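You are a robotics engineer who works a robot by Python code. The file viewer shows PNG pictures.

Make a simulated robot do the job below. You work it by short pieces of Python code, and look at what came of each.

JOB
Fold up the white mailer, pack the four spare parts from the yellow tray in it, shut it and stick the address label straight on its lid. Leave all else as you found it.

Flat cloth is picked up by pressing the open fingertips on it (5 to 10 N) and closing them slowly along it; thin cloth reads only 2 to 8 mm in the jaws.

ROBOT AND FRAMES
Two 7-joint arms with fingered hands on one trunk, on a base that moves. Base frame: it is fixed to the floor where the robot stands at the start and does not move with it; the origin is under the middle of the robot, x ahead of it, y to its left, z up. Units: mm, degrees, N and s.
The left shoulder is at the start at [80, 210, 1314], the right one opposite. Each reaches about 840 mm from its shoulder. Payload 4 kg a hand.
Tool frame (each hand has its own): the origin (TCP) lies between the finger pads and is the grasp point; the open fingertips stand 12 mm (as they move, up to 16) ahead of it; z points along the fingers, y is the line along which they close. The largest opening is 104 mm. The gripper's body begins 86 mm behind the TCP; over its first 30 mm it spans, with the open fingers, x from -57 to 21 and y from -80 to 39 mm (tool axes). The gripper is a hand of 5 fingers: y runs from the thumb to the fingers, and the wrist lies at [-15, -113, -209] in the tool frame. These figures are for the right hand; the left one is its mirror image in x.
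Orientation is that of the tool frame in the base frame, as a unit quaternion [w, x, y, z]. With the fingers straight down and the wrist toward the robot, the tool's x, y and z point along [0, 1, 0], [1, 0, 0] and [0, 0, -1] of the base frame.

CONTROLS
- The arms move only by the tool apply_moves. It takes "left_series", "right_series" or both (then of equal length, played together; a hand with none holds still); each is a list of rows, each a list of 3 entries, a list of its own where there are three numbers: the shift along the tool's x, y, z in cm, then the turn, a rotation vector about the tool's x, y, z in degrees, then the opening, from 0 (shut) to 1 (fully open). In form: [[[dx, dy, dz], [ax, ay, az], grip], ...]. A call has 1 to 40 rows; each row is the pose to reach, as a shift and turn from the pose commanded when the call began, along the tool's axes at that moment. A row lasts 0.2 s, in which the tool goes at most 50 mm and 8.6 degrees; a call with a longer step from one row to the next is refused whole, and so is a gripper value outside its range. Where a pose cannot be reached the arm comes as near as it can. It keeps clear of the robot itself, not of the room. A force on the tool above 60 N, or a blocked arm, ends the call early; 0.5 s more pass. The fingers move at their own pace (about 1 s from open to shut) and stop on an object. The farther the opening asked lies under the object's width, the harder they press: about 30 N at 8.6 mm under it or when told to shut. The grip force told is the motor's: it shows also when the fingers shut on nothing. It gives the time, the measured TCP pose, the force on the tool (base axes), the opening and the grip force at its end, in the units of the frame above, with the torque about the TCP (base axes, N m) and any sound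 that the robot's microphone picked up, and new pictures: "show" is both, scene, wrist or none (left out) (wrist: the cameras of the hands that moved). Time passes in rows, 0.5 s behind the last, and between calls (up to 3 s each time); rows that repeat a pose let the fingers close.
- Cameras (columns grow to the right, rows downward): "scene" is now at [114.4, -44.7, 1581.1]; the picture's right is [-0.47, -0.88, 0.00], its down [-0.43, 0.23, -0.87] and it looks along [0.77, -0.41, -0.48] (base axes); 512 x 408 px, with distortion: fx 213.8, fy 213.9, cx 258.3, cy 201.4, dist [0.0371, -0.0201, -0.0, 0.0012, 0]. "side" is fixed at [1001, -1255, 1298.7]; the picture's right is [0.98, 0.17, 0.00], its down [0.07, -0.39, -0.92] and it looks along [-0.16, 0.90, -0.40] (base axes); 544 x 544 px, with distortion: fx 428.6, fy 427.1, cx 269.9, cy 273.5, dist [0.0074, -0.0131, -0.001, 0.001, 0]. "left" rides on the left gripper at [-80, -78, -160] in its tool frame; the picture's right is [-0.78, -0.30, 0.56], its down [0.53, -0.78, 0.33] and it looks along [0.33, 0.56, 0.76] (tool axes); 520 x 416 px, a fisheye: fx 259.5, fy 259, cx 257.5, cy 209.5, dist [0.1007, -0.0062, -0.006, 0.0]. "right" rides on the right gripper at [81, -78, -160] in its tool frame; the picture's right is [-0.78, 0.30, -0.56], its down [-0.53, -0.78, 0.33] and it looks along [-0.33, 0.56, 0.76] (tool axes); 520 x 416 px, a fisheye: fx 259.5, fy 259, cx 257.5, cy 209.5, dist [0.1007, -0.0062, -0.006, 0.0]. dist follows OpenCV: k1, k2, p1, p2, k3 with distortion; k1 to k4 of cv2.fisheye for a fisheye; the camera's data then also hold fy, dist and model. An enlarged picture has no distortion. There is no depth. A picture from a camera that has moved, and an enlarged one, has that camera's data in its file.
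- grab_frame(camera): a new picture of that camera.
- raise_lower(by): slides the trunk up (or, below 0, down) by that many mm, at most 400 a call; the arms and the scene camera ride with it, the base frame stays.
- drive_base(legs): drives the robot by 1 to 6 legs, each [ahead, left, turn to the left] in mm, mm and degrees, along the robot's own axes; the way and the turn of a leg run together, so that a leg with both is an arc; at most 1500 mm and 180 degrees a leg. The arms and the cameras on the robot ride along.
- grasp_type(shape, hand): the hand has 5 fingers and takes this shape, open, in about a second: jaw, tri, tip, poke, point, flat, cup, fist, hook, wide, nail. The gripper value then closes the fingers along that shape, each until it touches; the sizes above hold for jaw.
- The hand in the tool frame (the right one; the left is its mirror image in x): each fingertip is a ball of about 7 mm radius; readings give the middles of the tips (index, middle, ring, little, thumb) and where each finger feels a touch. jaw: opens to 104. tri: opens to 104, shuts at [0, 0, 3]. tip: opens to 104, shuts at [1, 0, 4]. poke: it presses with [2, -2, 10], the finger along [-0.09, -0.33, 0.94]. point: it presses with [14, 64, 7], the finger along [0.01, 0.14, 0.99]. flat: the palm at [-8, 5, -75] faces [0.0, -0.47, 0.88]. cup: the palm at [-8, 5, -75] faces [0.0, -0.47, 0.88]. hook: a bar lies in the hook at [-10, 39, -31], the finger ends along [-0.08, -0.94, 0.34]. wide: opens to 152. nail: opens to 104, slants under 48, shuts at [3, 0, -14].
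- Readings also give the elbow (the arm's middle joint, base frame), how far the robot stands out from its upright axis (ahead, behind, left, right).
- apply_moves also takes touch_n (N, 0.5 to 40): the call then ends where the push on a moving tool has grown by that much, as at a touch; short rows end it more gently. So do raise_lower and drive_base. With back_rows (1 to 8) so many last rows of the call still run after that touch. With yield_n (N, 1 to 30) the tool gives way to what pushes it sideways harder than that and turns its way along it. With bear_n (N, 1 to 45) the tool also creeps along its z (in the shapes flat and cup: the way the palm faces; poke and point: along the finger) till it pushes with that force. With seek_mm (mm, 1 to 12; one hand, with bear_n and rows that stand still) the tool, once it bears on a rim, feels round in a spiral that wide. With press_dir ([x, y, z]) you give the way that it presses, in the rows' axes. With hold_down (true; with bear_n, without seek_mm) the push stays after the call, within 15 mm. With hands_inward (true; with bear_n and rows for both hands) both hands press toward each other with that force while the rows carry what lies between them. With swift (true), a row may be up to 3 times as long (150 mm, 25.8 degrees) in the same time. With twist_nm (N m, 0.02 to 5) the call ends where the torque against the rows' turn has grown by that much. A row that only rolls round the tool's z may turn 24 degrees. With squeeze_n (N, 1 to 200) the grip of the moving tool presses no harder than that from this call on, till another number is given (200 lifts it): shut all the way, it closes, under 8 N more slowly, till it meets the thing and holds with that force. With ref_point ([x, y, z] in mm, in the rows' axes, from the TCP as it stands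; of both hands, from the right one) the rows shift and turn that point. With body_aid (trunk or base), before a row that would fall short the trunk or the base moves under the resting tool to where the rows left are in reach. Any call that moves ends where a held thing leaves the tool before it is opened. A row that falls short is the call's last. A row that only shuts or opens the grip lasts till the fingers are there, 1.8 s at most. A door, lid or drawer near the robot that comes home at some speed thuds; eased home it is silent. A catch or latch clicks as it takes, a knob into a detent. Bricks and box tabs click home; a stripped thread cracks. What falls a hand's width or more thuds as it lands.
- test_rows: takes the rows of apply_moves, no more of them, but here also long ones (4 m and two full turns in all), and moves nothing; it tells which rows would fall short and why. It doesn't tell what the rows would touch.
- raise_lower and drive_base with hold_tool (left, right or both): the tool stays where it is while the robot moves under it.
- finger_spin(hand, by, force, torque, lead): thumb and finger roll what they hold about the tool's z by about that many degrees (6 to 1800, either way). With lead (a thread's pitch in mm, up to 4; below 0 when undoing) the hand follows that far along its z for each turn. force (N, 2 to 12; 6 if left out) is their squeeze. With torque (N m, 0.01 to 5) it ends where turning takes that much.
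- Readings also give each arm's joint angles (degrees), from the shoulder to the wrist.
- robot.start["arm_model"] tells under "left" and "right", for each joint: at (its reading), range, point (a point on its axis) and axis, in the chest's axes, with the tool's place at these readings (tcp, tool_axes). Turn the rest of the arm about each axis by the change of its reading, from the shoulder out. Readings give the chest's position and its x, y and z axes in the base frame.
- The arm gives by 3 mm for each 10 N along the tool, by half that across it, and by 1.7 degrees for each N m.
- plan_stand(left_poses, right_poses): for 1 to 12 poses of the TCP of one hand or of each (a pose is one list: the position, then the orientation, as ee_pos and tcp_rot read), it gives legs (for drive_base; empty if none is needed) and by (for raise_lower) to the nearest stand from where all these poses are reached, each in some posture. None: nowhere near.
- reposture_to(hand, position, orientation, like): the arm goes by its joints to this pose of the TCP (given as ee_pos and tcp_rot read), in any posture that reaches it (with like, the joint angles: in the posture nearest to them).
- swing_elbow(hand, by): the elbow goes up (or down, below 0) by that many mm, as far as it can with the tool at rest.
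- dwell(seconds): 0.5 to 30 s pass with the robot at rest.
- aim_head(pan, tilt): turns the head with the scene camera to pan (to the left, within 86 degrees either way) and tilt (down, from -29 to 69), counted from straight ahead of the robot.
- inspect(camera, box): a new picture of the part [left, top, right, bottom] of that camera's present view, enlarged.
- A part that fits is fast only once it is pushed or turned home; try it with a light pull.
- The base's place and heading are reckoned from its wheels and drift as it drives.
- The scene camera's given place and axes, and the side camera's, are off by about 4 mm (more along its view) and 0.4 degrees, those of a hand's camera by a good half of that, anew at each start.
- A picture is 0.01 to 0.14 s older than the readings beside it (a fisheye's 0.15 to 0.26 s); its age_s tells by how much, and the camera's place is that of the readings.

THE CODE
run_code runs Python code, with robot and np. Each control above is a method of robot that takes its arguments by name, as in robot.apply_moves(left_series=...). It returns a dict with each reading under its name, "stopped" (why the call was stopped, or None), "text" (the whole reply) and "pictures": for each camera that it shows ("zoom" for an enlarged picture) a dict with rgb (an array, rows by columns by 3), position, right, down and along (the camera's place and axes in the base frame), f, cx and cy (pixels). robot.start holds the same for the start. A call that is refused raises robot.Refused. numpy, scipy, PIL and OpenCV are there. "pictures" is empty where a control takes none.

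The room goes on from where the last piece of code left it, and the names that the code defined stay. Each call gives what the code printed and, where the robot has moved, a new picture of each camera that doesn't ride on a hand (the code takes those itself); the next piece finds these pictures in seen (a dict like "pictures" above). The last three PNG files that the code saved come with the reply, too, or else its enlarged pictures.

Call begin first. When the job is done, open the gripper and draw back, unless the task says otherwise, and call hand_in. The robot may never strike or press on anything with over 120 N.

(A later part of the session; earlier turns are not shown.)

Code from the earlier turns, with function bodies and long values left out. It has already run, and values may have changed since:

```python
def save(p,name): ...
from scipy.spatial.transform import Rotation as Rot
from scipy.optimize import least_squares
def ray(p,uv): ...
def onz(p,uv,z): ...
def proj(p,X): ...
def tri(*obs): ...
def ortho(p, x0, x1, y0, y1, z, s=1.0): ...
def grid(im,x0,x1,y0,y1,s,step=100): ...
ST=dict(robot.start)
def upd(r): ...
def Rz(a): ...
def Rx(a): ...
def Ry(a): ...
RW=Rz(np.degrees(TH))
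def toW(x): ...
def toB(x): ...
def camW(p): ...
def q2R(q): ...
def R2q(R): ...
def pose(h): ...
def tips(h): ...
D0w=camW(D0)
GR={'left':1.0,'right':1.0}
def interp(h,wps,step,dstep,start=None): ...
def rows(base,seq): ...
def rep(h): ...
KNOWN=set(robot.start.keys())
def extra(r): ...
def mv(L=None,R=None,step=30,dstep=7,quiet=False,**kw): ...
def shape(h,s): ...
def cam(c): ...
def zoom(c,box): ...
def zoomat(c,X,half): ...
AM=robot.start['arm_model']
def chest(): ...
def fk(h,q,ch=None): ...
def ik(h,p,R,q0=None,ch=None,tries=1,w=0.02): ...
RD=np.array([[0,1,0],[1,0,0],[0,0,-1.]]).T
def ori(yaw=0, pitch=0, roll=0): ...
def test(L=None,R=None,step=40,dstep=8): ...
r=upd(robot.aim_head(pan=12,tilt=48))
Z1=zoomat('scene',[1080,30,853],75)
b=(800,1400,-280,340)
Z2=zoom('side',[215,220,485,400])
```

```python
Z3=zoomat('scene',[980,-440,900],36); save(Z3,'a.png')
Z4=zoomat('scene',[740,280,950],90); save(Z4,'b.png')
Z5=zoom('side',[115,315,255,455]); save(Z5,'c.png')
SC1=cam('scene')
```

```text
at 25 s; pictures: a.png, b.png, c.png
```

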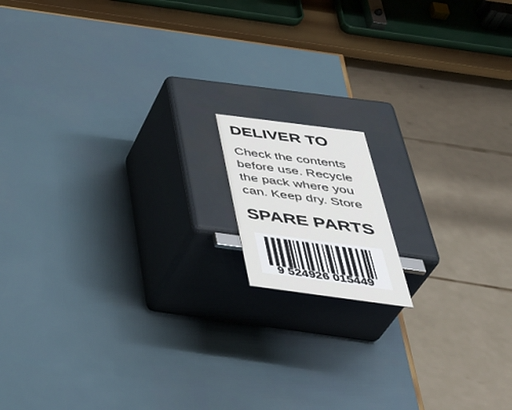

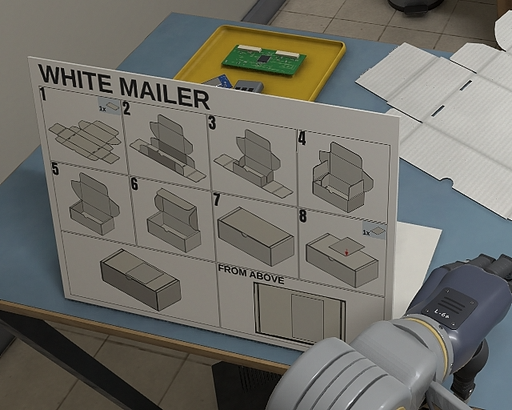

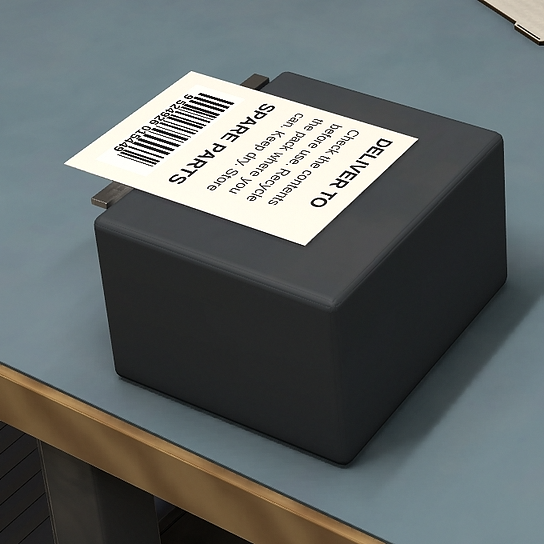

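```python
for n,uv in dict(nl=[147,308],nr=[379,341],fl=[127,160]).items(): print('disp',n,onz(Z3,uv,850))
for a,b in [([216,114],[418,139]),([364,132],[307,245]),([413,306],[64,163]),([249,286],[191,71])]: print('label',tri((Z3,a),(Z5,b)))
print('card base',onz(Z4,[442,230],853),onz(Z4,[66,298],853))
print('card top',tri((Z4,[400,116]),(D0w,[247,166])),tri((Z4,[28,57]),(D0w,[313,148])))
print('table edge',onz(SC1,[38,254],850),onz(SC1,[350,323],850),onz(SC1,[402,287],850))
test(R=[([800,-300,1000],ori(10,0)),([965,-70,900],ori(10,0)),([965,-70,864],ori(10,0))])
print(ik('right',np.array([965,-70,864]),ori(10,0)))
```

```text
disp nl [ 939.3 -397.   850. ]
disp nr [ 942.5 -516.9  850. ]
disp fl [1045.8 -394.2  850. ]
label (array([1021.9, -411.4,  927.7]), [5.4, 5.4])
label (array([1024.9, -486.4,  927.5]), [6.2, 6.2])
label (array([ 910.1, -490.1,  927.4]), [5.3, 5.3])
label (array([ 907. , -414.4,  927.1]), [5.1, 5.1])
card base [811.   77.6 853. ] [621.8 502.9 853. ]
card top (array([ 770.7,   77.9, 1117.7]), [0.3, 0.3]) (array([ 769.1,  494.5, 1118.2]), [2.1, 2.1])
table edge [602.8 718.  850. ] [ 601.9 -358.5  850. ] [ 743.3 -528.4  850. ]
every row is in reach
right fingertips at the last pose, as now bent (base frame): [[941.0, -387.0, 859.0], [943.0, -405.0, 859.0], [942.0, -420.0, 863.0], [936.0, -436.0, 882.0], [828.0, -375.0, 861.0]]
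(array([-26.2,  63.9, -20.4,   5. ,   0.3, -33.5,  30.7]), np.float64(5.749444307971766))
at 25 s; pictures: scene, side
```

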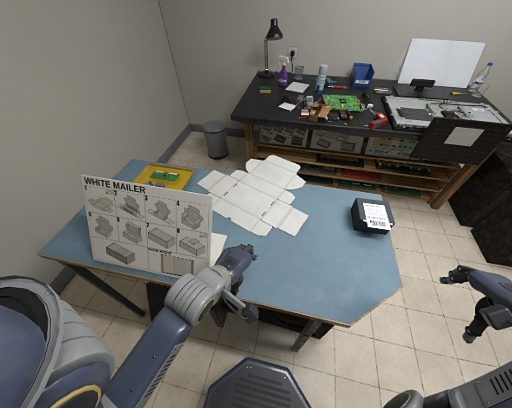

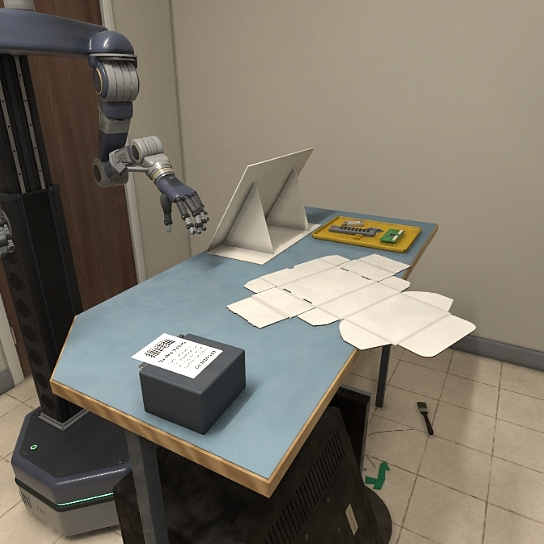

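```python
half=[(-142,0),(-142,107),(-141,140),(-125,163),(-72,163),(-68,185),(-64,258),(64,258),(68,185),(72,163),(125,163),(143,107),(200,160),(240,160),(266,97),(334,90),(334,0)]
OUT=np.array(half+[(a,-b) for a,b in half[::-1]],float)
OUT=np.vstack([np.linspace(OUT[i],OUT[i+1],12) for i in range(len(OUT)-1)])
def dbox(P,b): 
    return np.min(np.hypot(np.maximum(0,np.maximum(b[0]-P[:,0],P[:,0]-b[1])),np.maximum(0,np.maximum(b[2]-P[:,1],P[:,1]-b[3]))))
CARD=(605,811,77,505);DISP=(938,1050,-520,-393);TRAY=(870,1140,335,720)
def clear(c):
    P=OUT@Rz(c[2])[:2,:2].T+c[:2]; return [round(dbox(P,b)) for b in(CARD,DISP,TRAY)]
path=np.array([(1016,42,-22.5),(960,-90,-20),(870,-165,-16),(800,-205,-8),(760,-210,0)],float)
for i in range(len(path)-1):
    print([clear(path[i]+(path[i+1]-path[i])*t) for t in(0,.33,.66,1)])
mv(L=[([640,-20,1000],ori(-15,10))],quiet=True)
r=upd(robot.raise_lower(by=-50))
mv(R=[([800,-300,1000],ori(10,0),0.7),([965,-70,900],ori(10,0)),([965,-70,880],ori(10,0))])
r=mv(R=[([965,-70,850],ori(10,0))],step=3,touch_n=3)
print(tips('right'))
```

```text
[[61, 172, 30], [60, 128, 73], [59, 84, 116], [55, 39, 161]]
[[55, 39, 161], [34, 33, 185], [30, 37, 209], [51, 10, 234]]
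[[51, 10, 234], [29, 4, 249], [3, 0, 268], [18, 0, 286]]
[[18, 0, 286], [21, 5, 289], [25, 13, 289], [29, 23, 291]]
  ex {"right joints allow a turn about the tool's z of": [20.0, -40.0]}
R p=[964.8 -69.6 879.4] z=[-0.0, -0.0, -1.0] y=[0.98, 0.18, -0.0] F=[0.1 0.3 0.4] op=74.5 gf=0.1 elb=[ 601.  -269.3 1101.8] q=[-22, 61, -22, 25, 2, -51, 28] err=0.8/0.2
  ex {'right_touch': [None, [-7.2, 43.8, 11.2], None, None, None], "right joints allow a turn about the tool's z of": [20.0, -40.0], 'stopped in row 7 (right hand)': "the force on the tool changed by as much as was asked; the commanded pose now lies on the row's line, as far along as the tool got"}
  STOPPED stopped in row 7 (right hand): the force on the tool changed by as much as was asked; the commanded pose now lies on the row's line, as far along as the tool got
R p=[964.  -71.2 865.7] z=[0.0, 0.0, -1.0] y=[0.98, 0.18, 0.0] F=[-0.4  0.1  0.7] op=69.6 gf=0.1 elb=[ 598.  -268.  1099.1] q=[-23, 61, -22, 22, 2, -48, 28] err=15.8/0.1
[[1005.   -57.5  861.1]
 [1007.7  -74.3  862.3]
 [1012.9  -90.6  865.9]
 [1014.9 -106.3  878.9]
 [ 921.   -79.1  862.2]]
at 34 s; pictures: scene, side
```

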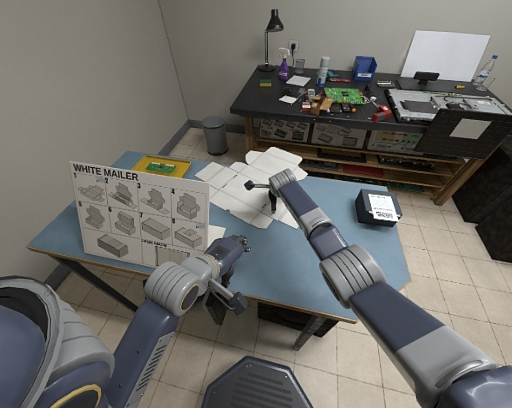

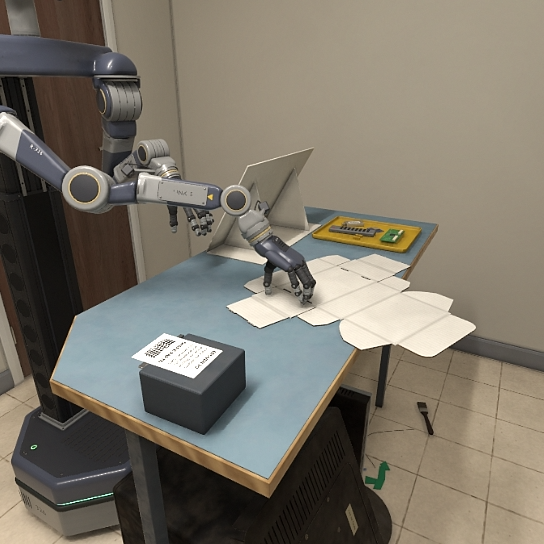

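```python
import heapq
def search(goal):
    st=(1016,42,-22.5); cache={}
    def cl(n):
        if n not in cache: cache[n]=min(clear(np.array([st[0]+n[0]*12,st[1]+n[1]*12,st[2]+n[2]*2.5])))
        return cache[n]
    g=tuple(int(round(x)) for x in((goal[0]-st[0])/12,(goal[1]-st[1])/12,(goal[2]-st[2])/2.5))
    pq=[(0,(0,0,0),None)];par={}
    while pq:
        c,n,p=heapq.heappop(pq)
        if n in par: continue
        par[n]=p
        if n==g: break
        for d in[(-1,0,0),(0,-1,0),(0,1,0),(0,0,1),(0,0,-1),(-1,-1,0),(-1,0,1),(-1,-1,1),(0,-1,1),(-1,-1,-1)]:
            m=(n[0]+d[0],n[1]+d[1],n[2]+d[2])
            if m[0]<g[0] or not -24<=m[1]<=0 or not -3<=m[2]<=10 or m in par: continue
            k=cl(m)
            if k<4: continue
            heapq.heappush(pq,(c+np.linalg.norm(d)*(1+(30/k)**3),m,n))
    out=[];n=g
    while n is not None: out.append((st[0]+n[0]*12,st[1]+n[1]*12,st[2]+n[2]*2.5,cl(n))); n=par[n]
    return out[::-1]
P=search((760,-210,0)); print(P)
```

```text
[(1016, 42, -22.5, 30), (1016, 30, -22.5, 42), (1016, 18, -22.5, 54), (1016, 6, -22.5, 66), (1016, -6, -22.5, 78), (1016, -18, -22.5, 84), (1016, -30, -22.5, 88), (1004, -42, -22.5, 82), (992, -54, -22.5, 75), (980, -66, -22.5, 64), (968, -78, -22.5, 53), (956, -90, -22.5, 46), (944, -102, -22.5, 44), (932, -114, -22.5, 44), (920, -126, -20.0, 34), (908, -138, -17.5, 34), (896, -150, -15.0, 35), (884, -150, -12.5, 40), (872, -162, -10.0, 36), (872, -174, -7.5, 27), (872, -186, -5.0, 17), (860, -198, -2.5, 14), (848, -210, 0.0, 20), (836, -210, 2.5, 24), (824, -210, 2.5, 25), (812, -210, 2.5, 25), (800, -210, 2.5, 26), (788, -210, 2.5, 28), (776, -210, 2.5, 27), (764, -210, 2.5, 27), (764, -210, 0.0, 23)]
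at 34 s; pictures: none, as the robot has not moved
```

```python
def drag_wps(h,c0,cs):
    p,R=pose(h); out=[]
    for c in cs:
        Rr=Rz(c[2]-c0[2]); q=Rr@(p-np.array([c0[0],c0[1],0]))+np.array([c[0],c[1],0]); out.append((q,Rr@R))
    return out
r=mv(R=[(None,None,None,3)],bear_n=8)
r=mv(R=drag_wps('right',(1016,42,-22.5),[(1010,-30,-22.5),(932,-114,-22.5),(896,-150,-15),(872,-162,-10)]),step=12,dstep=2.5,bear_n=8)
b=(580,1280,-560,200)
Z1=zoomat('scene',[900,-160,853],120)
save(grid(ortho(Z1,*b,854,1.2),*b,1.2,50),'a.png')
```

```text
ex {'left_mean force': [-0.08, 0.04, -0.18], 'right_mean force': [-1.0, -1.0, 5.3], 'right_touch': [None, [-8.6, 41.6, 12.8], None, None, [4.1, -50.4, 11.0]], "right joints allow a turn about the tool's z of": [20.0, -30.0]}
R p=[965.8 -70.6 864. ] z=[0.01, -0.0, -1.0] y=[0.98, 0.17, 0.01] F=[-1.1 -0.9  6.8] op=69.9 gf=0.1 elb=[ 598.  -268.  1099.1] q=[-23, 61, -22, 22, 2, -47, 29] err=2.5/0.6
  ex {'right_touch': [None, None, None, None, [5.2, -33.1, 11.2]], "right joints allow a turn about the tool's z of": [150.0, -110.0]}
R p=[ 848.3 -281.6  861.6] z=[0.01, 0.0, -1.0] y=[0.93, 0.38, 0.01] F=[3.  4.  8.2] op=59.8 gf=0.1 elb=[ 462.7 -382.9  981.5] q=[11, 23, -19, 82, 17, -67, -15] err=2.8/0.4
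at 40 s; pictures: scene, side, a.png
```

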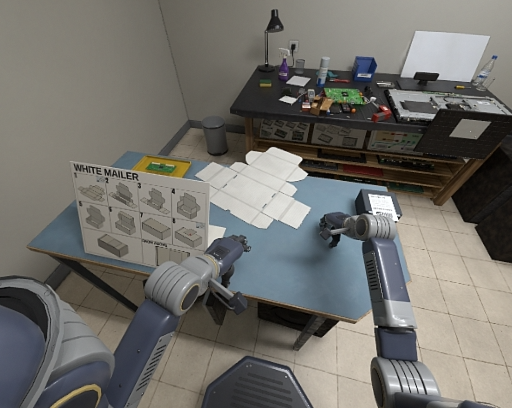

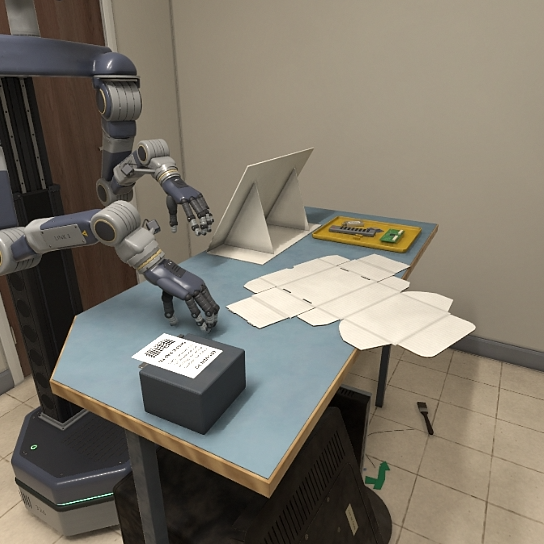

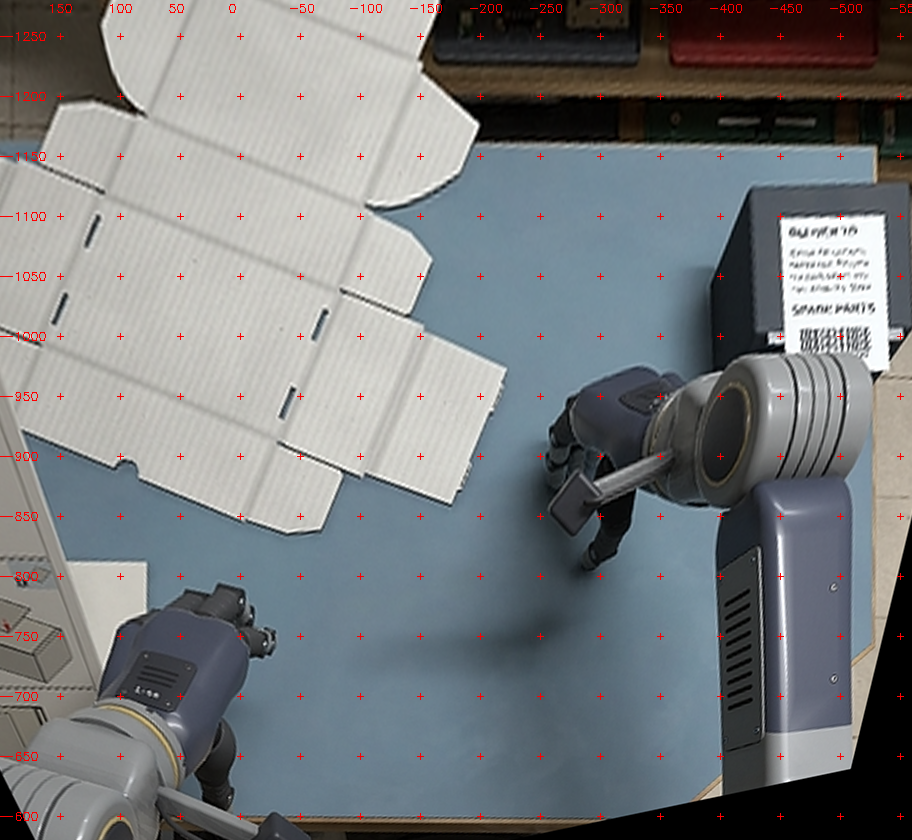

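```python
p,R=pose('right')
mv(R=[(p+[0,0,60],R),([780,-300,960],ori(85,0))],quiet=True)
shape('right','nail')
ims=[]
for g in(0.46,0.3,0.12,0.0):
    mv(R=[(None,None,g,1),(None,None,g,4)],quiet=True)
    print(g,ST['right_opening'],ST['right_fingertips'])
    z=zoomat('right',pose('right')[0],60); ims.append(z['rgb'])
save(np.vstack([np.hstack(ims[:2]),np.hstack(ims[2:])]),'a.png')
mv(R=[([780,-300,960],ori(0,0),0.35)])
z=zoomat('side',pose('right')[0]+[-10,0,35],45); save(z,'b.png')
```

```text
R p=[ 778.7 -302.3  956.1] z=[-0.0, -0.0, -1.0] y=[0.09, 1.0, -0.0] F=[ 0.6 -0.8  0.5] op=73.8 gf=0.1 elb=[ 522.6 -422.7 1017.2] q=[21, 38, -20, 80, 52, -108, -69] err=4.7/0.2
0.46 47.9 [[0.1, 30.2, -14.0], [-8.6, -4.1, -47.3], [-24.7, -6.7, -54.9], [-34.9, -7.8, -62.1], [0.7, -31.8, -13.6]]
0.3 30.3 [[2.6, 23.3, -13.0], [-8.6, -4.1, -47.3], [-24.7, -6.7, -54.9], [-36.6, -8.0, -61.4], [2.6, -23.0, -14.9]]
0.12 12.8 [[2.6, 13.6, -12.7], [-8.6, -4.1, -47.3], [-24.7, -6.7, -54.9], [-35.8, -8.1, -60.6], [2.5, -14.6, -15.0]]
0.0 0.2 [[4.0, 2.7, -14.4], [-8.9, -4.2, -54.2], [-24.4, -6.7, -61.8], [-36.0, -7.2, -67.3], [2.2, -6.3, -15.2]]
  ex {"right joints allow a turn about the tool's z of": [190.0, -210.0]}
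R p=[ 781.1 -300.8  959.6] z=[-0.0, 0.0, -1.0] y=[1.0, 0.0, -0.0] F=[ 1.  -0.5  0.8] op=35.8 gf=0.1 elb=[ 445.3 -378.8  974.1] q=[8, 20, -19, 108, 0, -91, 12] err=1.4/0.3
at 57 s; pictures: scene, side, a.png, b.png
```

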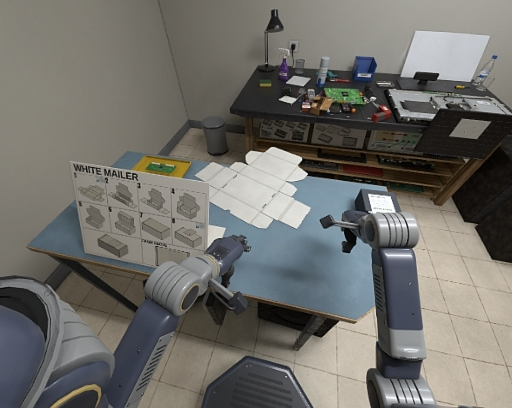

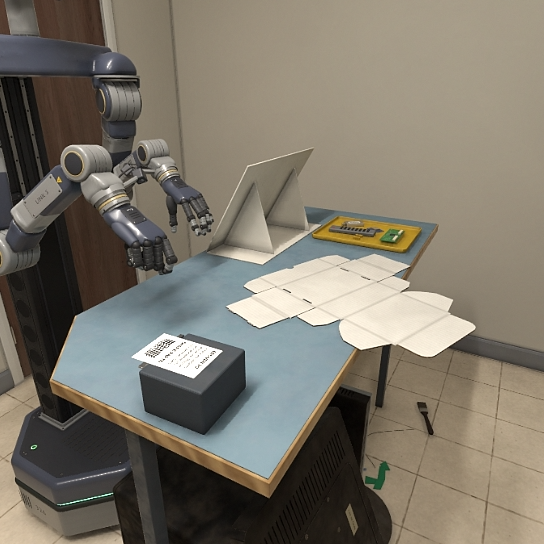

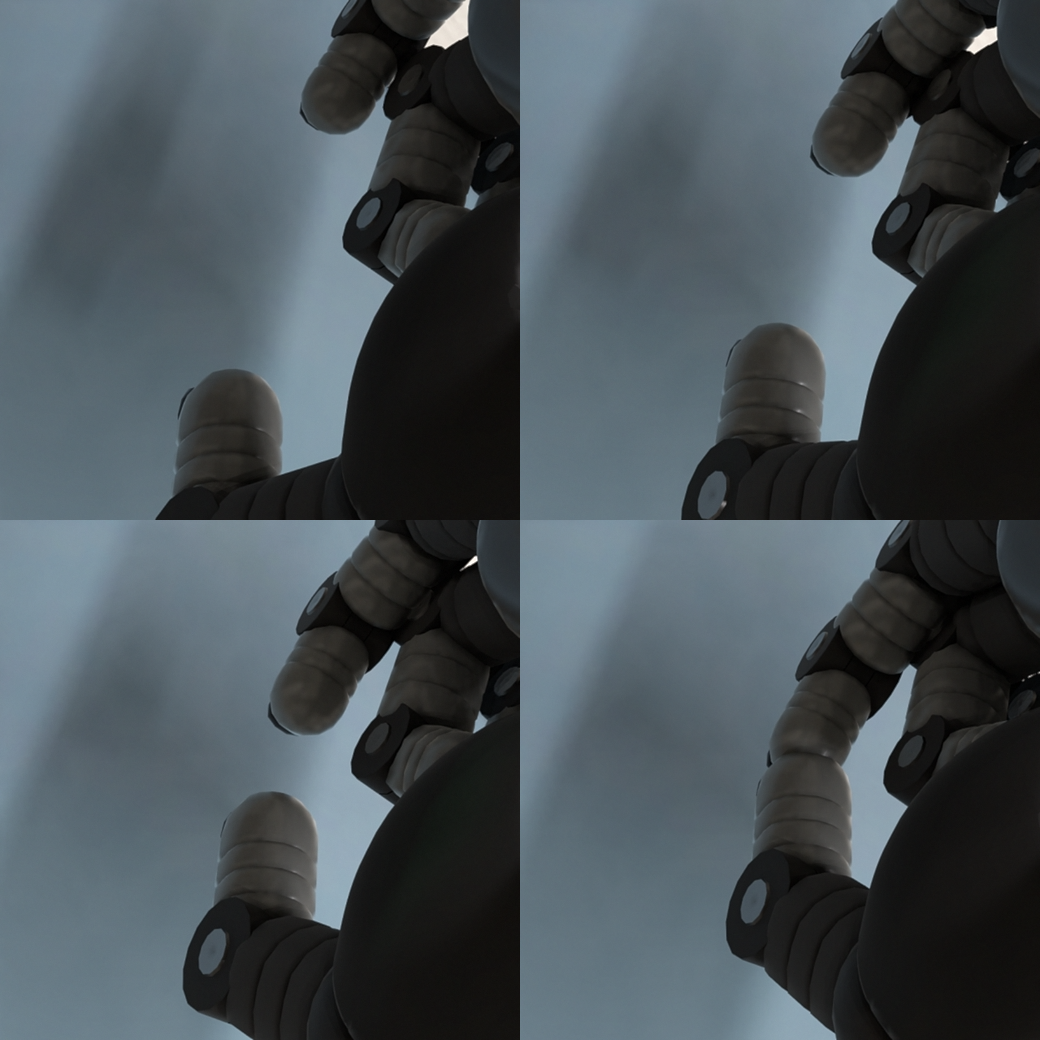

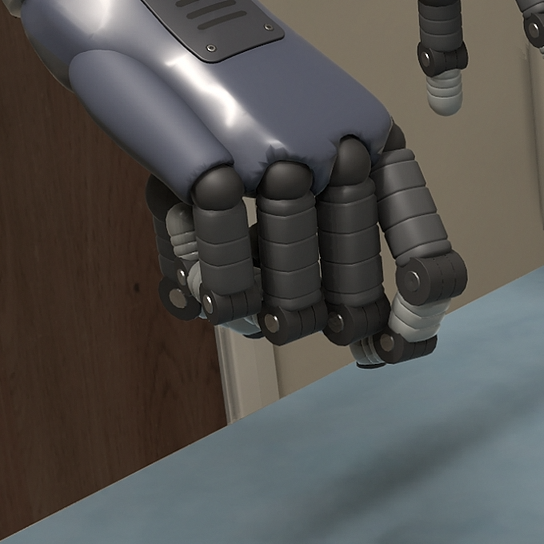

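```python
def tipl(h,i): return np.array(ST[h+'_fingertips'][i],float)
def at(h,i,X,R): return (np.array(X,float)-R@tipl(h,i),R)
def rep(h):
    p,R=pose(h); f=toW(ST[h+'_contact_force'])
    return f"{h[0].upper()} p={p} F={f} op={ST[h+'_opening']} idx={tips(h)[0]} th={tips(h)[4]} q={[round(a) for a in ST[h+'_joint angles']]}"
def extra(r):
    return {k:v for k,v in r.items() if k not in KNOWN and v not in (None,[],'') and 'allow a turn' not in k and not k.startswith('stopped in')}
R1=ori(-22.5,-5)
mv(R=[(None,None,0.44,3),(None,None,0.44,2)],quiet=True)
mv(R=[at('right',0,[993,-209,930],R1),at('right',0,[993,-209,872],R1)])
r=mv(R=[at('right',0,[993,-209,850],R1)],step=2,touch_n=2)
z=zoomat('right',[981,-204,853],70); save(z,'a.png')
z=zoomat('side',[981,-204,863],35); save(z,'b.png')
```

```text
R p=[ 964.1 -198.9  861.1] F=[ 0.4 -0.1  0.2] op=45.3 idx=[ 993.2 -209.8  872.6] th=[ 937.  -186.   878.5] q=[-14, 56, -19, 32, -10, -65, 54] err=0.9/0.5
  ex {'right_touch': [[4.9, 27.4, -5.9], None, None, None, None]}
  STOPPED stopped in row 10 (right hand): the force on the tool changed by as much as was asked; the commanded pose now lies on the row's line, as far along as the tool got
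R p=[ 965.4 -198.   846.2] F=[-0.4 -1.1  1. ] op=45.3 idx=[ 994.5 -208.9  857.7] th=[ 938.2 -185.1  863.6] q=[-15, 56, -19, 28, -10, -62, 55] err=7.7/0.5
at 64 s; pictures: scene, side, a.png, b.png
```

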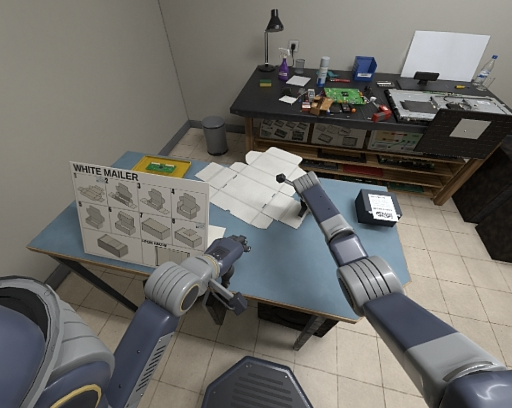

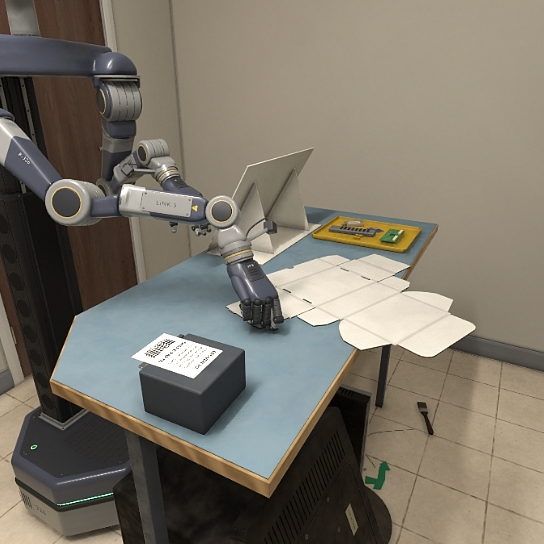

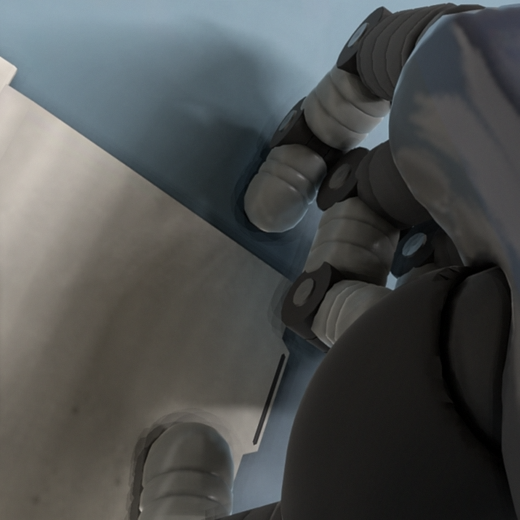

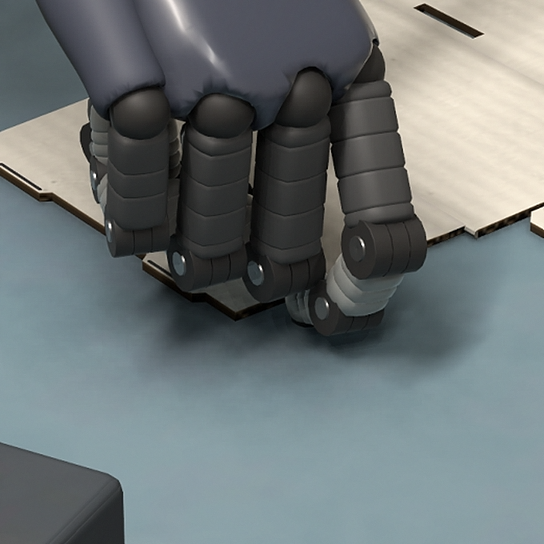

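```python
a=np.array([0.924,-0.383,0]); p,R=pose('right')
r=mv(R=[(p-22*a,R)],step=2.5,bear_n=1.5)
z=zoomat('right',[971,-200,853],90); save(z,'a.png')
z=zoomat('side',[981,-204,863],55); save(z,'b.png')
Z1=zoomat('scene',[1000,0,853],100)
b=(780,1380,-300,320)
save(grid(ortho(Z1,*b,853,1.2),*b,1.2,50),'c.png')
```

```text
ex {'right_touch': [[3.1, 25.5, -8.0], None, None, None, None]}
R p=[ 944.9 -190.5  845.6] F=[ 0.5 -0.2  1.7] op=45.7 idx=[ 974.  -201.4  857.1] th=[ 917.7 -177.5  863. ] q=[-15, 52, -20, 37, -11, -67, 56] err=1.1/0.1
at 66 s; pictures: scene, side, a.png, b.png, c.png
```

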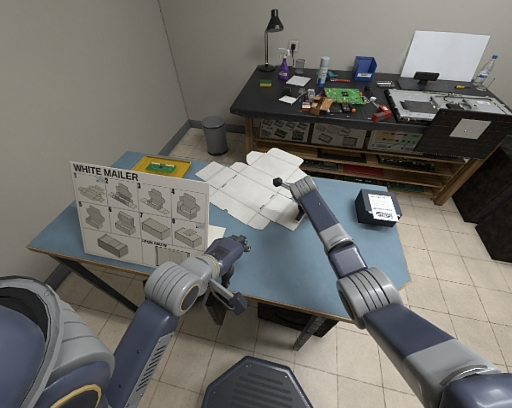

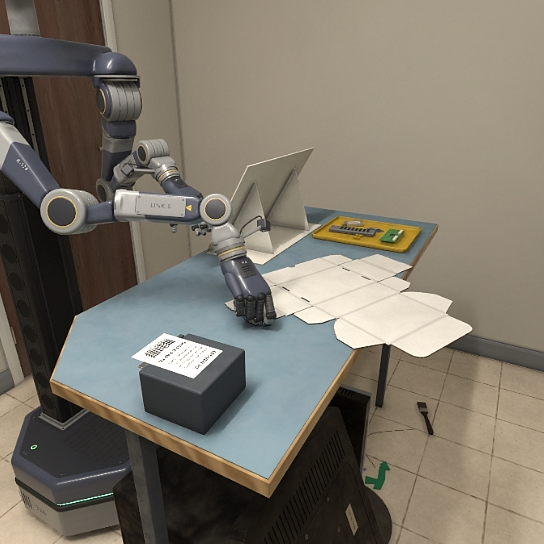

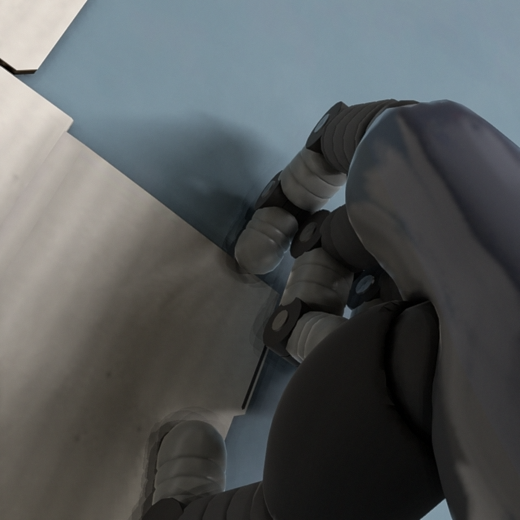

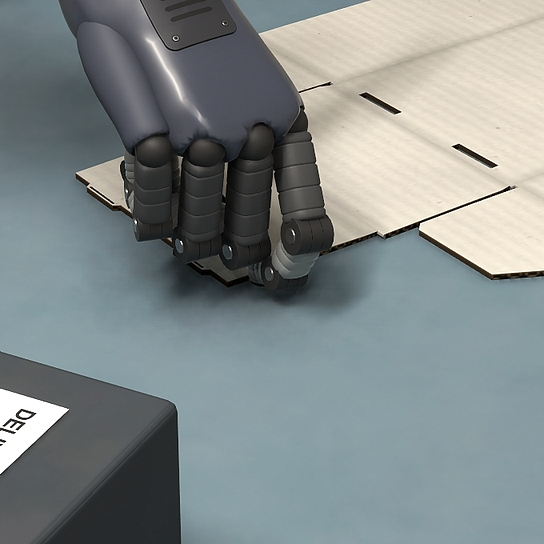

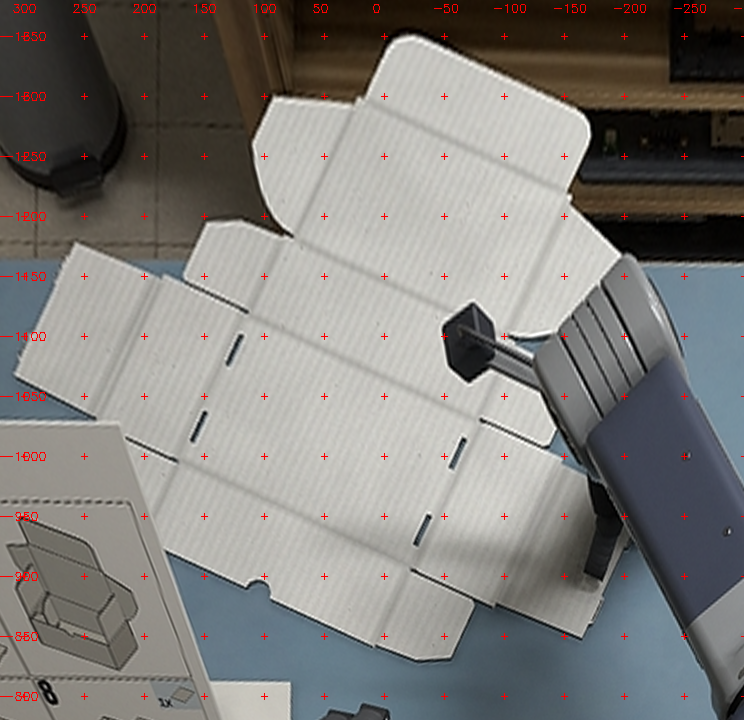

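```python
p,R=pose('right')
mv(R=[(p+4*a+[0,0,3],R),(p+[-20,0,70],ori(0,0))],quiet=True)
shape('right','flat'); mv(R=[(None,None,1,3)],quiet=True); print(ST['right_fingertips'])
R1=ori(20,3)
mv(R=[at('right',1,[1005,-20,920],R1),at('right',1,[1005,-20,875],R1)])
r=mv(R=[at('right',1,[1005,-20,850],R1)],step=2.5,touch_n=3)
r=mv(R=[(None,None,None,4)],bear_n=6)
print(tips('right'))
p,R=pose('right')
r=mv(R=[(p+[-5,-25,0],R)],step=5,bear_n=6)
z=zoomat('side',[981,-60,883],55); save(z,'b.png')
Z1=zoomat('scene',[1000,0,853],100)
save(grid(ortho(Z1,*b,853,1.2),*b,1.2,50),'c.png')
```

```text
[[12.0, 96.0, -24.5], [-12.1, 106.7, -19.0], [-32.6, 97.4, -23.2], [-54.4, 74.6, -36.1], [40.2, 56.7, -46.6]]
R p=[901.  -45.1 849.9] F=[-0.3 -0.5 -0.1] op=0.0 idx=[985.6  -1.4 879.6] th=[938.4  11.7 900.2] q=[-21, 46, -25, 46, 2, -51, 24] err=1.0/0.3
  ex {'right_touch': [None, [-10.1, 105.8, -15.5], None, None, None]}
  STOPPED stopped in row 10 (right hand): the force on the tool changed by as much as was asked; the commanded pose now lies on the row's line, as far along as the tool got
R p=[903.7 -43.9 831.5] F=[ 0.5 -0.   0.7] op=0.0 idx=[988.2  -0.3 861.7] th=[940.9  12.8 882.1] q=[-22, 46, -25, 42, 1, -47, 25] err=6.4/0.6
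  ex {'left_mean force': [-0.04, 0.05, -0.11], 'right_mean force': [0.63, -0.09, 2.49], 'right_touch': [None, [-11.4, 106.9, -17.6], None, None, None]}
R p=[901.9 -44.8 827.5] F=[1.4 0.  3.4] op=0.0 idx=[986.2  -1.2 858.4] th=[938.7  11.8 878.5] q=[-22, 45, -25, 43, 1, -47, 25] err=4.5/0.4
[[ 986.2   -1.2  858.4]
 [1004.9  -18.5  856.7]
 [1004.2  -42.7  857.8]
 [ 988.1  -71.2  868.8]
 [ 938.7   11.8  878.5]]
  ex {'right_touch': [None, [-9.9, 105.3, -15.2], None, None, None]}
R p=[896.8 -66.1 830.1] F=[1.3 3.4 6. ] op=0.0 idx=[980.4 -21.7 862.4] th=[932.8  -9.4 881.6] q=[-18, 41, -25, 49, 2, -48, 21] err=4.5/0.7
at 77 s; pictures: scene, side, b.png, c.png
```

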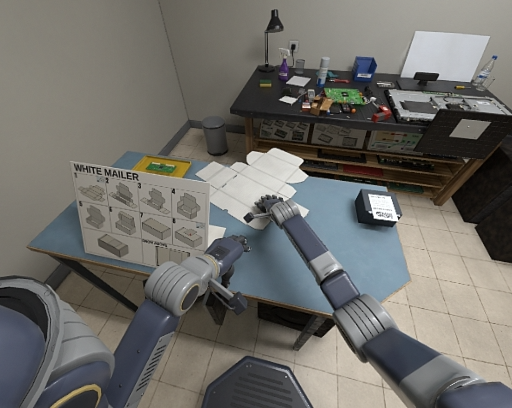

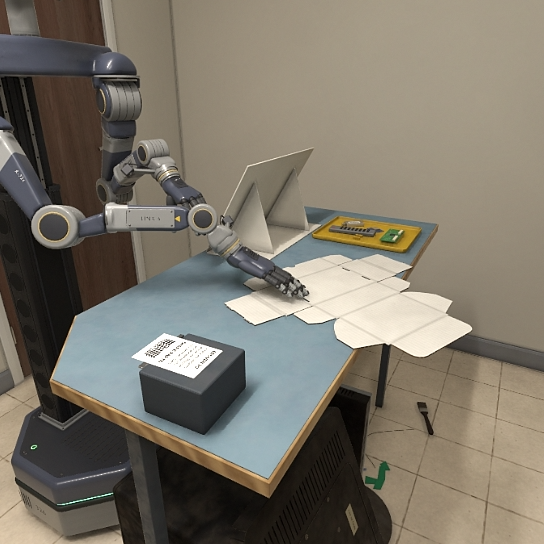

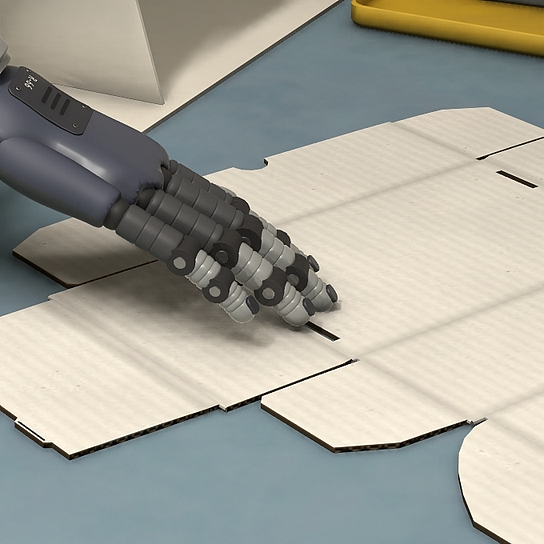

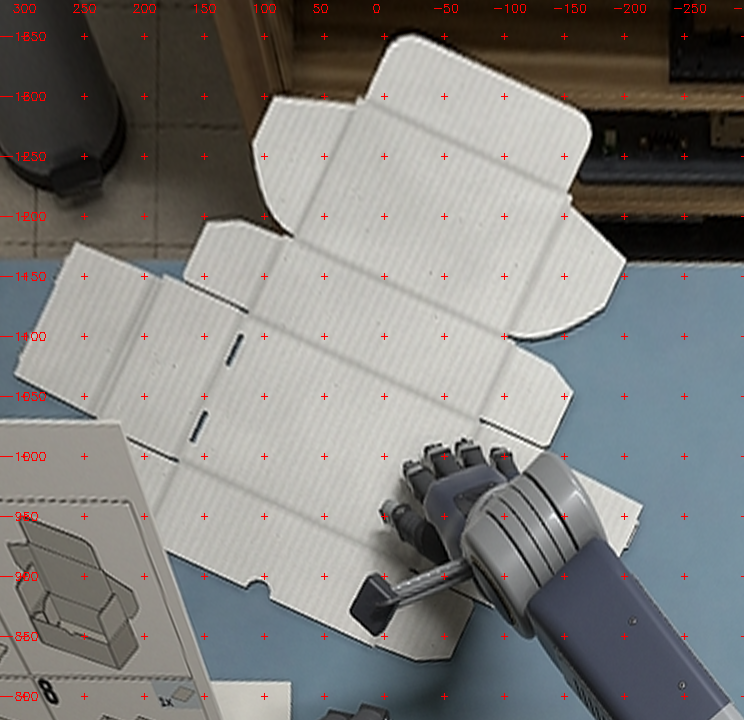

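```python
p,R=pose('right')
mv(R=[(p+[0,0,40],R),([880,-150,920],ori(-10,0))],quiet=True)
shape('right','wide'); 
for g in(1,0.9,0.8,0.7,1):
    mv(R=[(None,None,g,1),(None,None,g,3)],quiet=True); print(g,ST['right_opening'],ST['right_fingertips'])
# blank pose from c.png (1.2 px/mm): slots and corners
f=lambda px,py:np.array([1380-py/1.2,320-px/1.2])
FL,BR,BL=f(178,461),f(481,420),f(248,312); print(FL,BR,BL,(FL+BR)/2,np.degrees(np.arctan2(*(BL-BR)[::-1]))-90)
```

```text
R p=[ 878.4 -153.4  917. ] F=[-0.4 -0.7 -0.6] op=0.0 idx=[ 975.4 -159.1  940.5] th=[ 943.  -124.2  963.1] q=[-16, 40, -20, 68, -12, -81, 44] err=4.8/1.3
1 152.0 [[5.2, 83.0, -14.2], [-11.8, 82.6, -13.0], [-26.4, 82.7, -17.1], [-46.4, 76.6, -37.7], [0.2, -84.7, -15.8]]
0.9 137.5 [[6.0, 73.9, -9.0], [-11.2, 75.4, -6.9], [-26.7, 76.4, -11.0], [-44.0, 71.8, -32.1], [0.2, -75.6, -8.4]]
0.8 121.5 [[5.5, 67.9, -2.3], [-11.0, 67.8, -0.9], [-26.5, 68.7, -5.2], [-42.9, 65.0, -25.1], [-0.4, -67.5, -3.8]]
0.7 103.2 [[5.8, 56.1, 4.4], [-10.7, 59.9, 4.1], [-27.9, 61.8, -0.1], [-44.2, 58.4, -20.3], [0.4, -60.9, -0.1]]
1 151.8 [[5.1, 82.7, -14.1], [-10.6, 82.7, -13.2], [-26.6, 82.7, -16.8], [-44.7, 76.7, -35.2], [-0.5, -84.4, -14.9]]
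[995.8 171.7] [1030.   -80.8] [1120.   113.3] [1012.9   45.4] -24.86863373498936
at 88 s; pictures: scene, side
```

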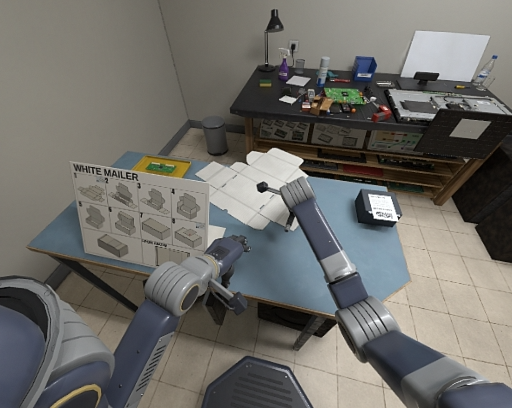

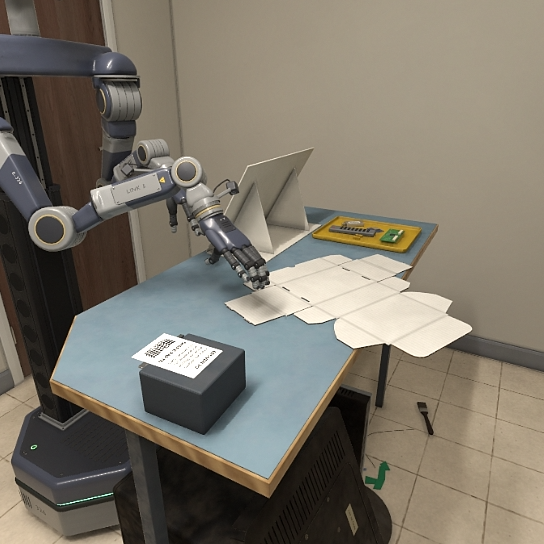

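```python
def loc(c,a,b,z=0): return Rz(c[2])@np.array([a,b,0.])+[c[0],c[1],z]
C=(1013,45.4,-24.9)
R1=ori(C[2],1)
mv(R=[(loc(C,0,-210,900),R1,0.88),(loc(C,0,-210,865),R1)],quiet=True)
r=mv(R=[(loc(C,0,-210,840),R1)],step=2.5,touch_n=2)
z=zoomat('right',loc(C,0,-210,853),130); save(z,'a.png')
print(tips('right'))
```

```text
ex {'right_touch': [None, None, None, None, [0.3, -74.2, 0.0]]}
  STOPPED stopped in row 7 (right hand): the force on the tool changed by as much as was asked; the commanded pose now lies on the row's line, as far along as the tool got
R p=[ 925.  -144.3  851.6] F=[ 0.2 -0.  -0.3] op=133.0 idx=[ 993.8 -169.8  858.7] th=[ 857.9 -113.3  858.3] q=[-22, 49, -19, 40, -20, -69, 66] err=11.6/0.4
[[ 993.8 -169.8  858.7]
 [ 987.9 -185.3  858.7]
 [ 982.  -200.   861.5]
 [ 970.4 -214.1  882. ]
 [ 857.9 -113.3  858.3]]
at 92 s; pictures: scene, side, a.png
```

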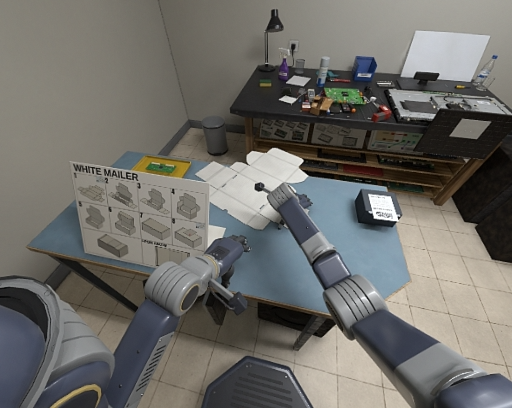

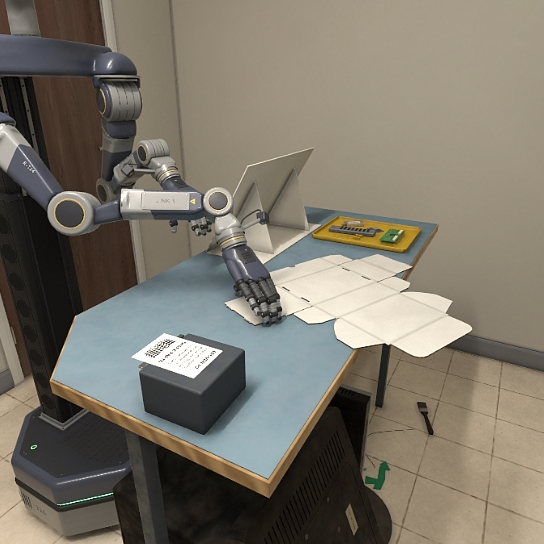

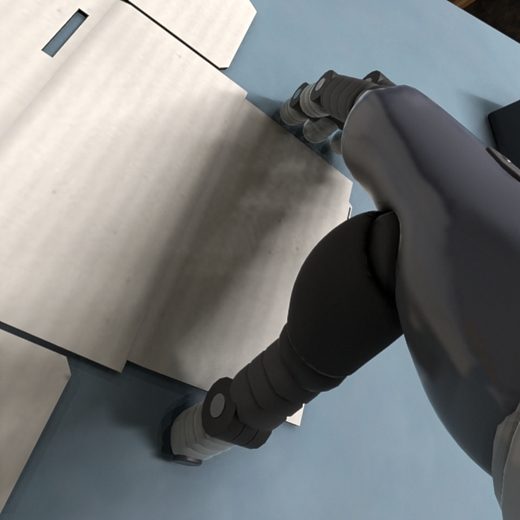

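```python
r=mv(R=[(None,None,0.74,8),(None,None,0.74,4)],bear_n=3,squeeze_n=8)
print(ST['right_gripper_force'],tips('right'))
r=mv(R=drag_wps('right',C,[(1010,15,-24.9)]),step=5,bear_n=3)
z=zoomat('right',pose('right')[0],130); save(z,'a.png')
Z1=zoomat('scene',[1000,0,853],100)
save(grid(ortho(Z1,*b,853,1.2),*b,1.2,50),'c.png')
```

```text
ex {'left_mean force': [0.1, 0.02, -0.04], 'right_mean force': [-0.97, 1.0, 4.04], 'right_touch': [[5.2, 63.2, 2.9], [-9.4, 68.3, 5.7], [-26.5, 60.8, 3.2], None, [-0.7, -62.5, 0.2]]}
R p=[ 923.9 -143.1  854.7] F=[-1.5 -0.1  4.5] op=120.9 idx=[ 986.5 -165.   858.2] th=[ 864.2 -116.1  856.2] q=[-22, 49, -19, 41, -20, -70, 66] err=3.5/0.4
5.5 [[ 986.5 -165.   858.2]
 [ 980.9 -181.   857.2]
 [ 971.2 -195.4  858.1]
 [ 959.6 -206.8  877.8]
 [ 864.2 -116.1  856.2]]
  ex {'right_touch': [[6.1, 60.5, 7.5], [-11.3, 65.9, 7.7], None, None, [1.8, -56.6, 4.9]]}
R p=[ 922.4 -173.7  859.1] F=[-0.4  2.4  4.4] op=115.6 idx=[ 980.2 -194.   859.6] th=[ 867.7 -146.3  858.2] q=[-18, 45, -18, 48, -20, -71, 62] err=4.7/0.4
at 96 s; pictures: scene, side, a.png, c.png
```

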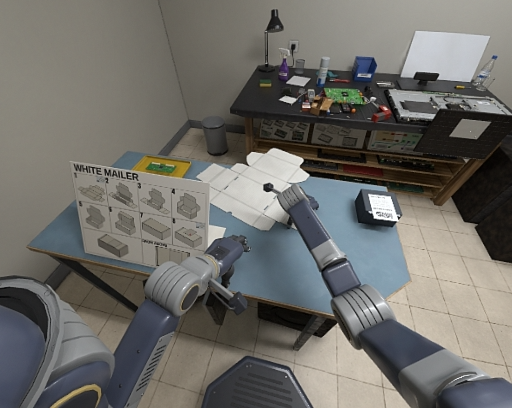

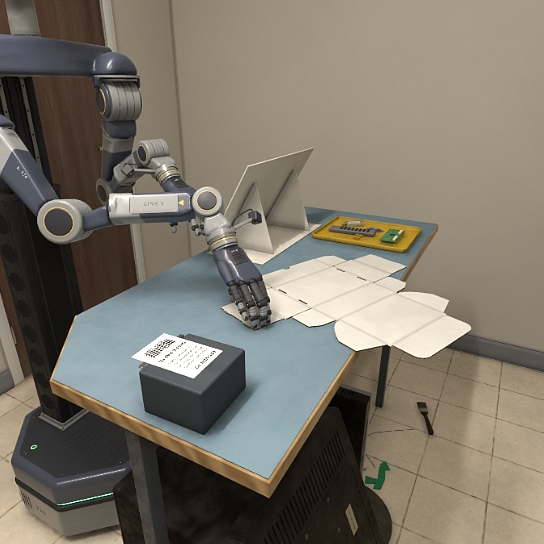

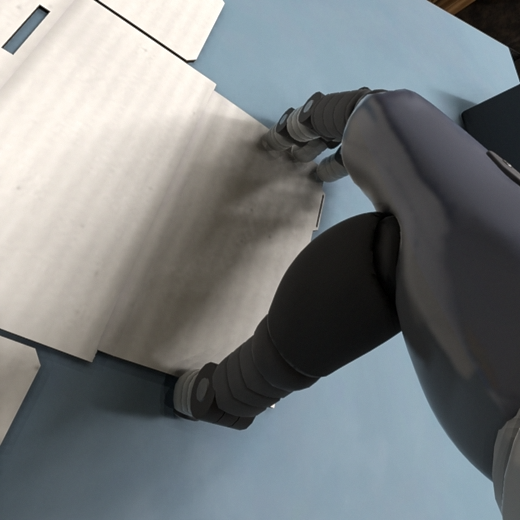

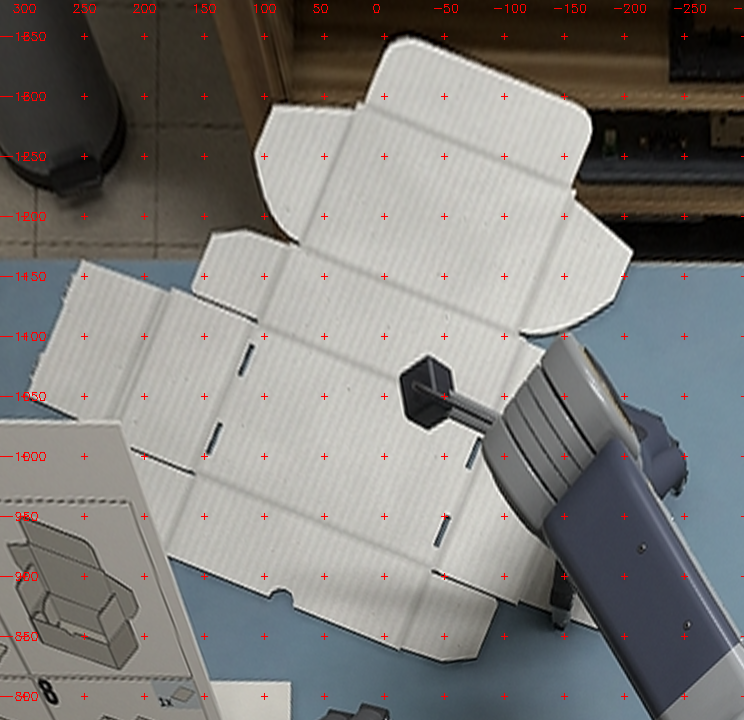

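```python
p,R=pose('right')
mv(R=[(p+[0,0,15],R,0.8),(p+[0,0,70],R)],quiet=True,squeeze_n=200)
shape('right','nail')
C=(1008.7,32.9,-21.8)
R1=ori(62,-4)
mv(R=[(None,None,0.44,3),(None,None,0.44,3)],quiet=True)
T=loc(C,-37,-96,0)
mv(R=[at('right',0,T+[0,0,930],R1),at('right',0,T+[0,0,872],R1)])
r=mv(R=[at('right',0,T+[0,0,850],R1)],step=2,touch_n=2)
z=zoomat('right',T+[0,0,853],60); save(z,'a.png')
```

```text
R p=[926.  -69.  860.3] F=[ 0.7 -0.2  0. ] op=45.6 idx=[940.  -41.2 871.8] th=[911.1 -94.3 878.1] q=[-19, 65, -14, 14, 38, -55, -50] err=1.8/0.5
  ex {'right_touch': [[3.5, 30.2, -7.1], None, None, None, None]}
  STOPPED stopped in row 9 (right hand): the force on the tool changed by as much as was asked; the commanded pose now lies on the row's line, as far along as the tool got
R p=[925.6 -70.9 848.5] F=[-1.7 -0.1  2.1] op=45.6 idx=[939.5 -43.1 860.2] th=[910.7 -96.4 866. ] q=[-19, 65, -13, 10, 39, -52, -53] err=10.2/0.2
at 107 s; pictures: scene, side, a.png
```

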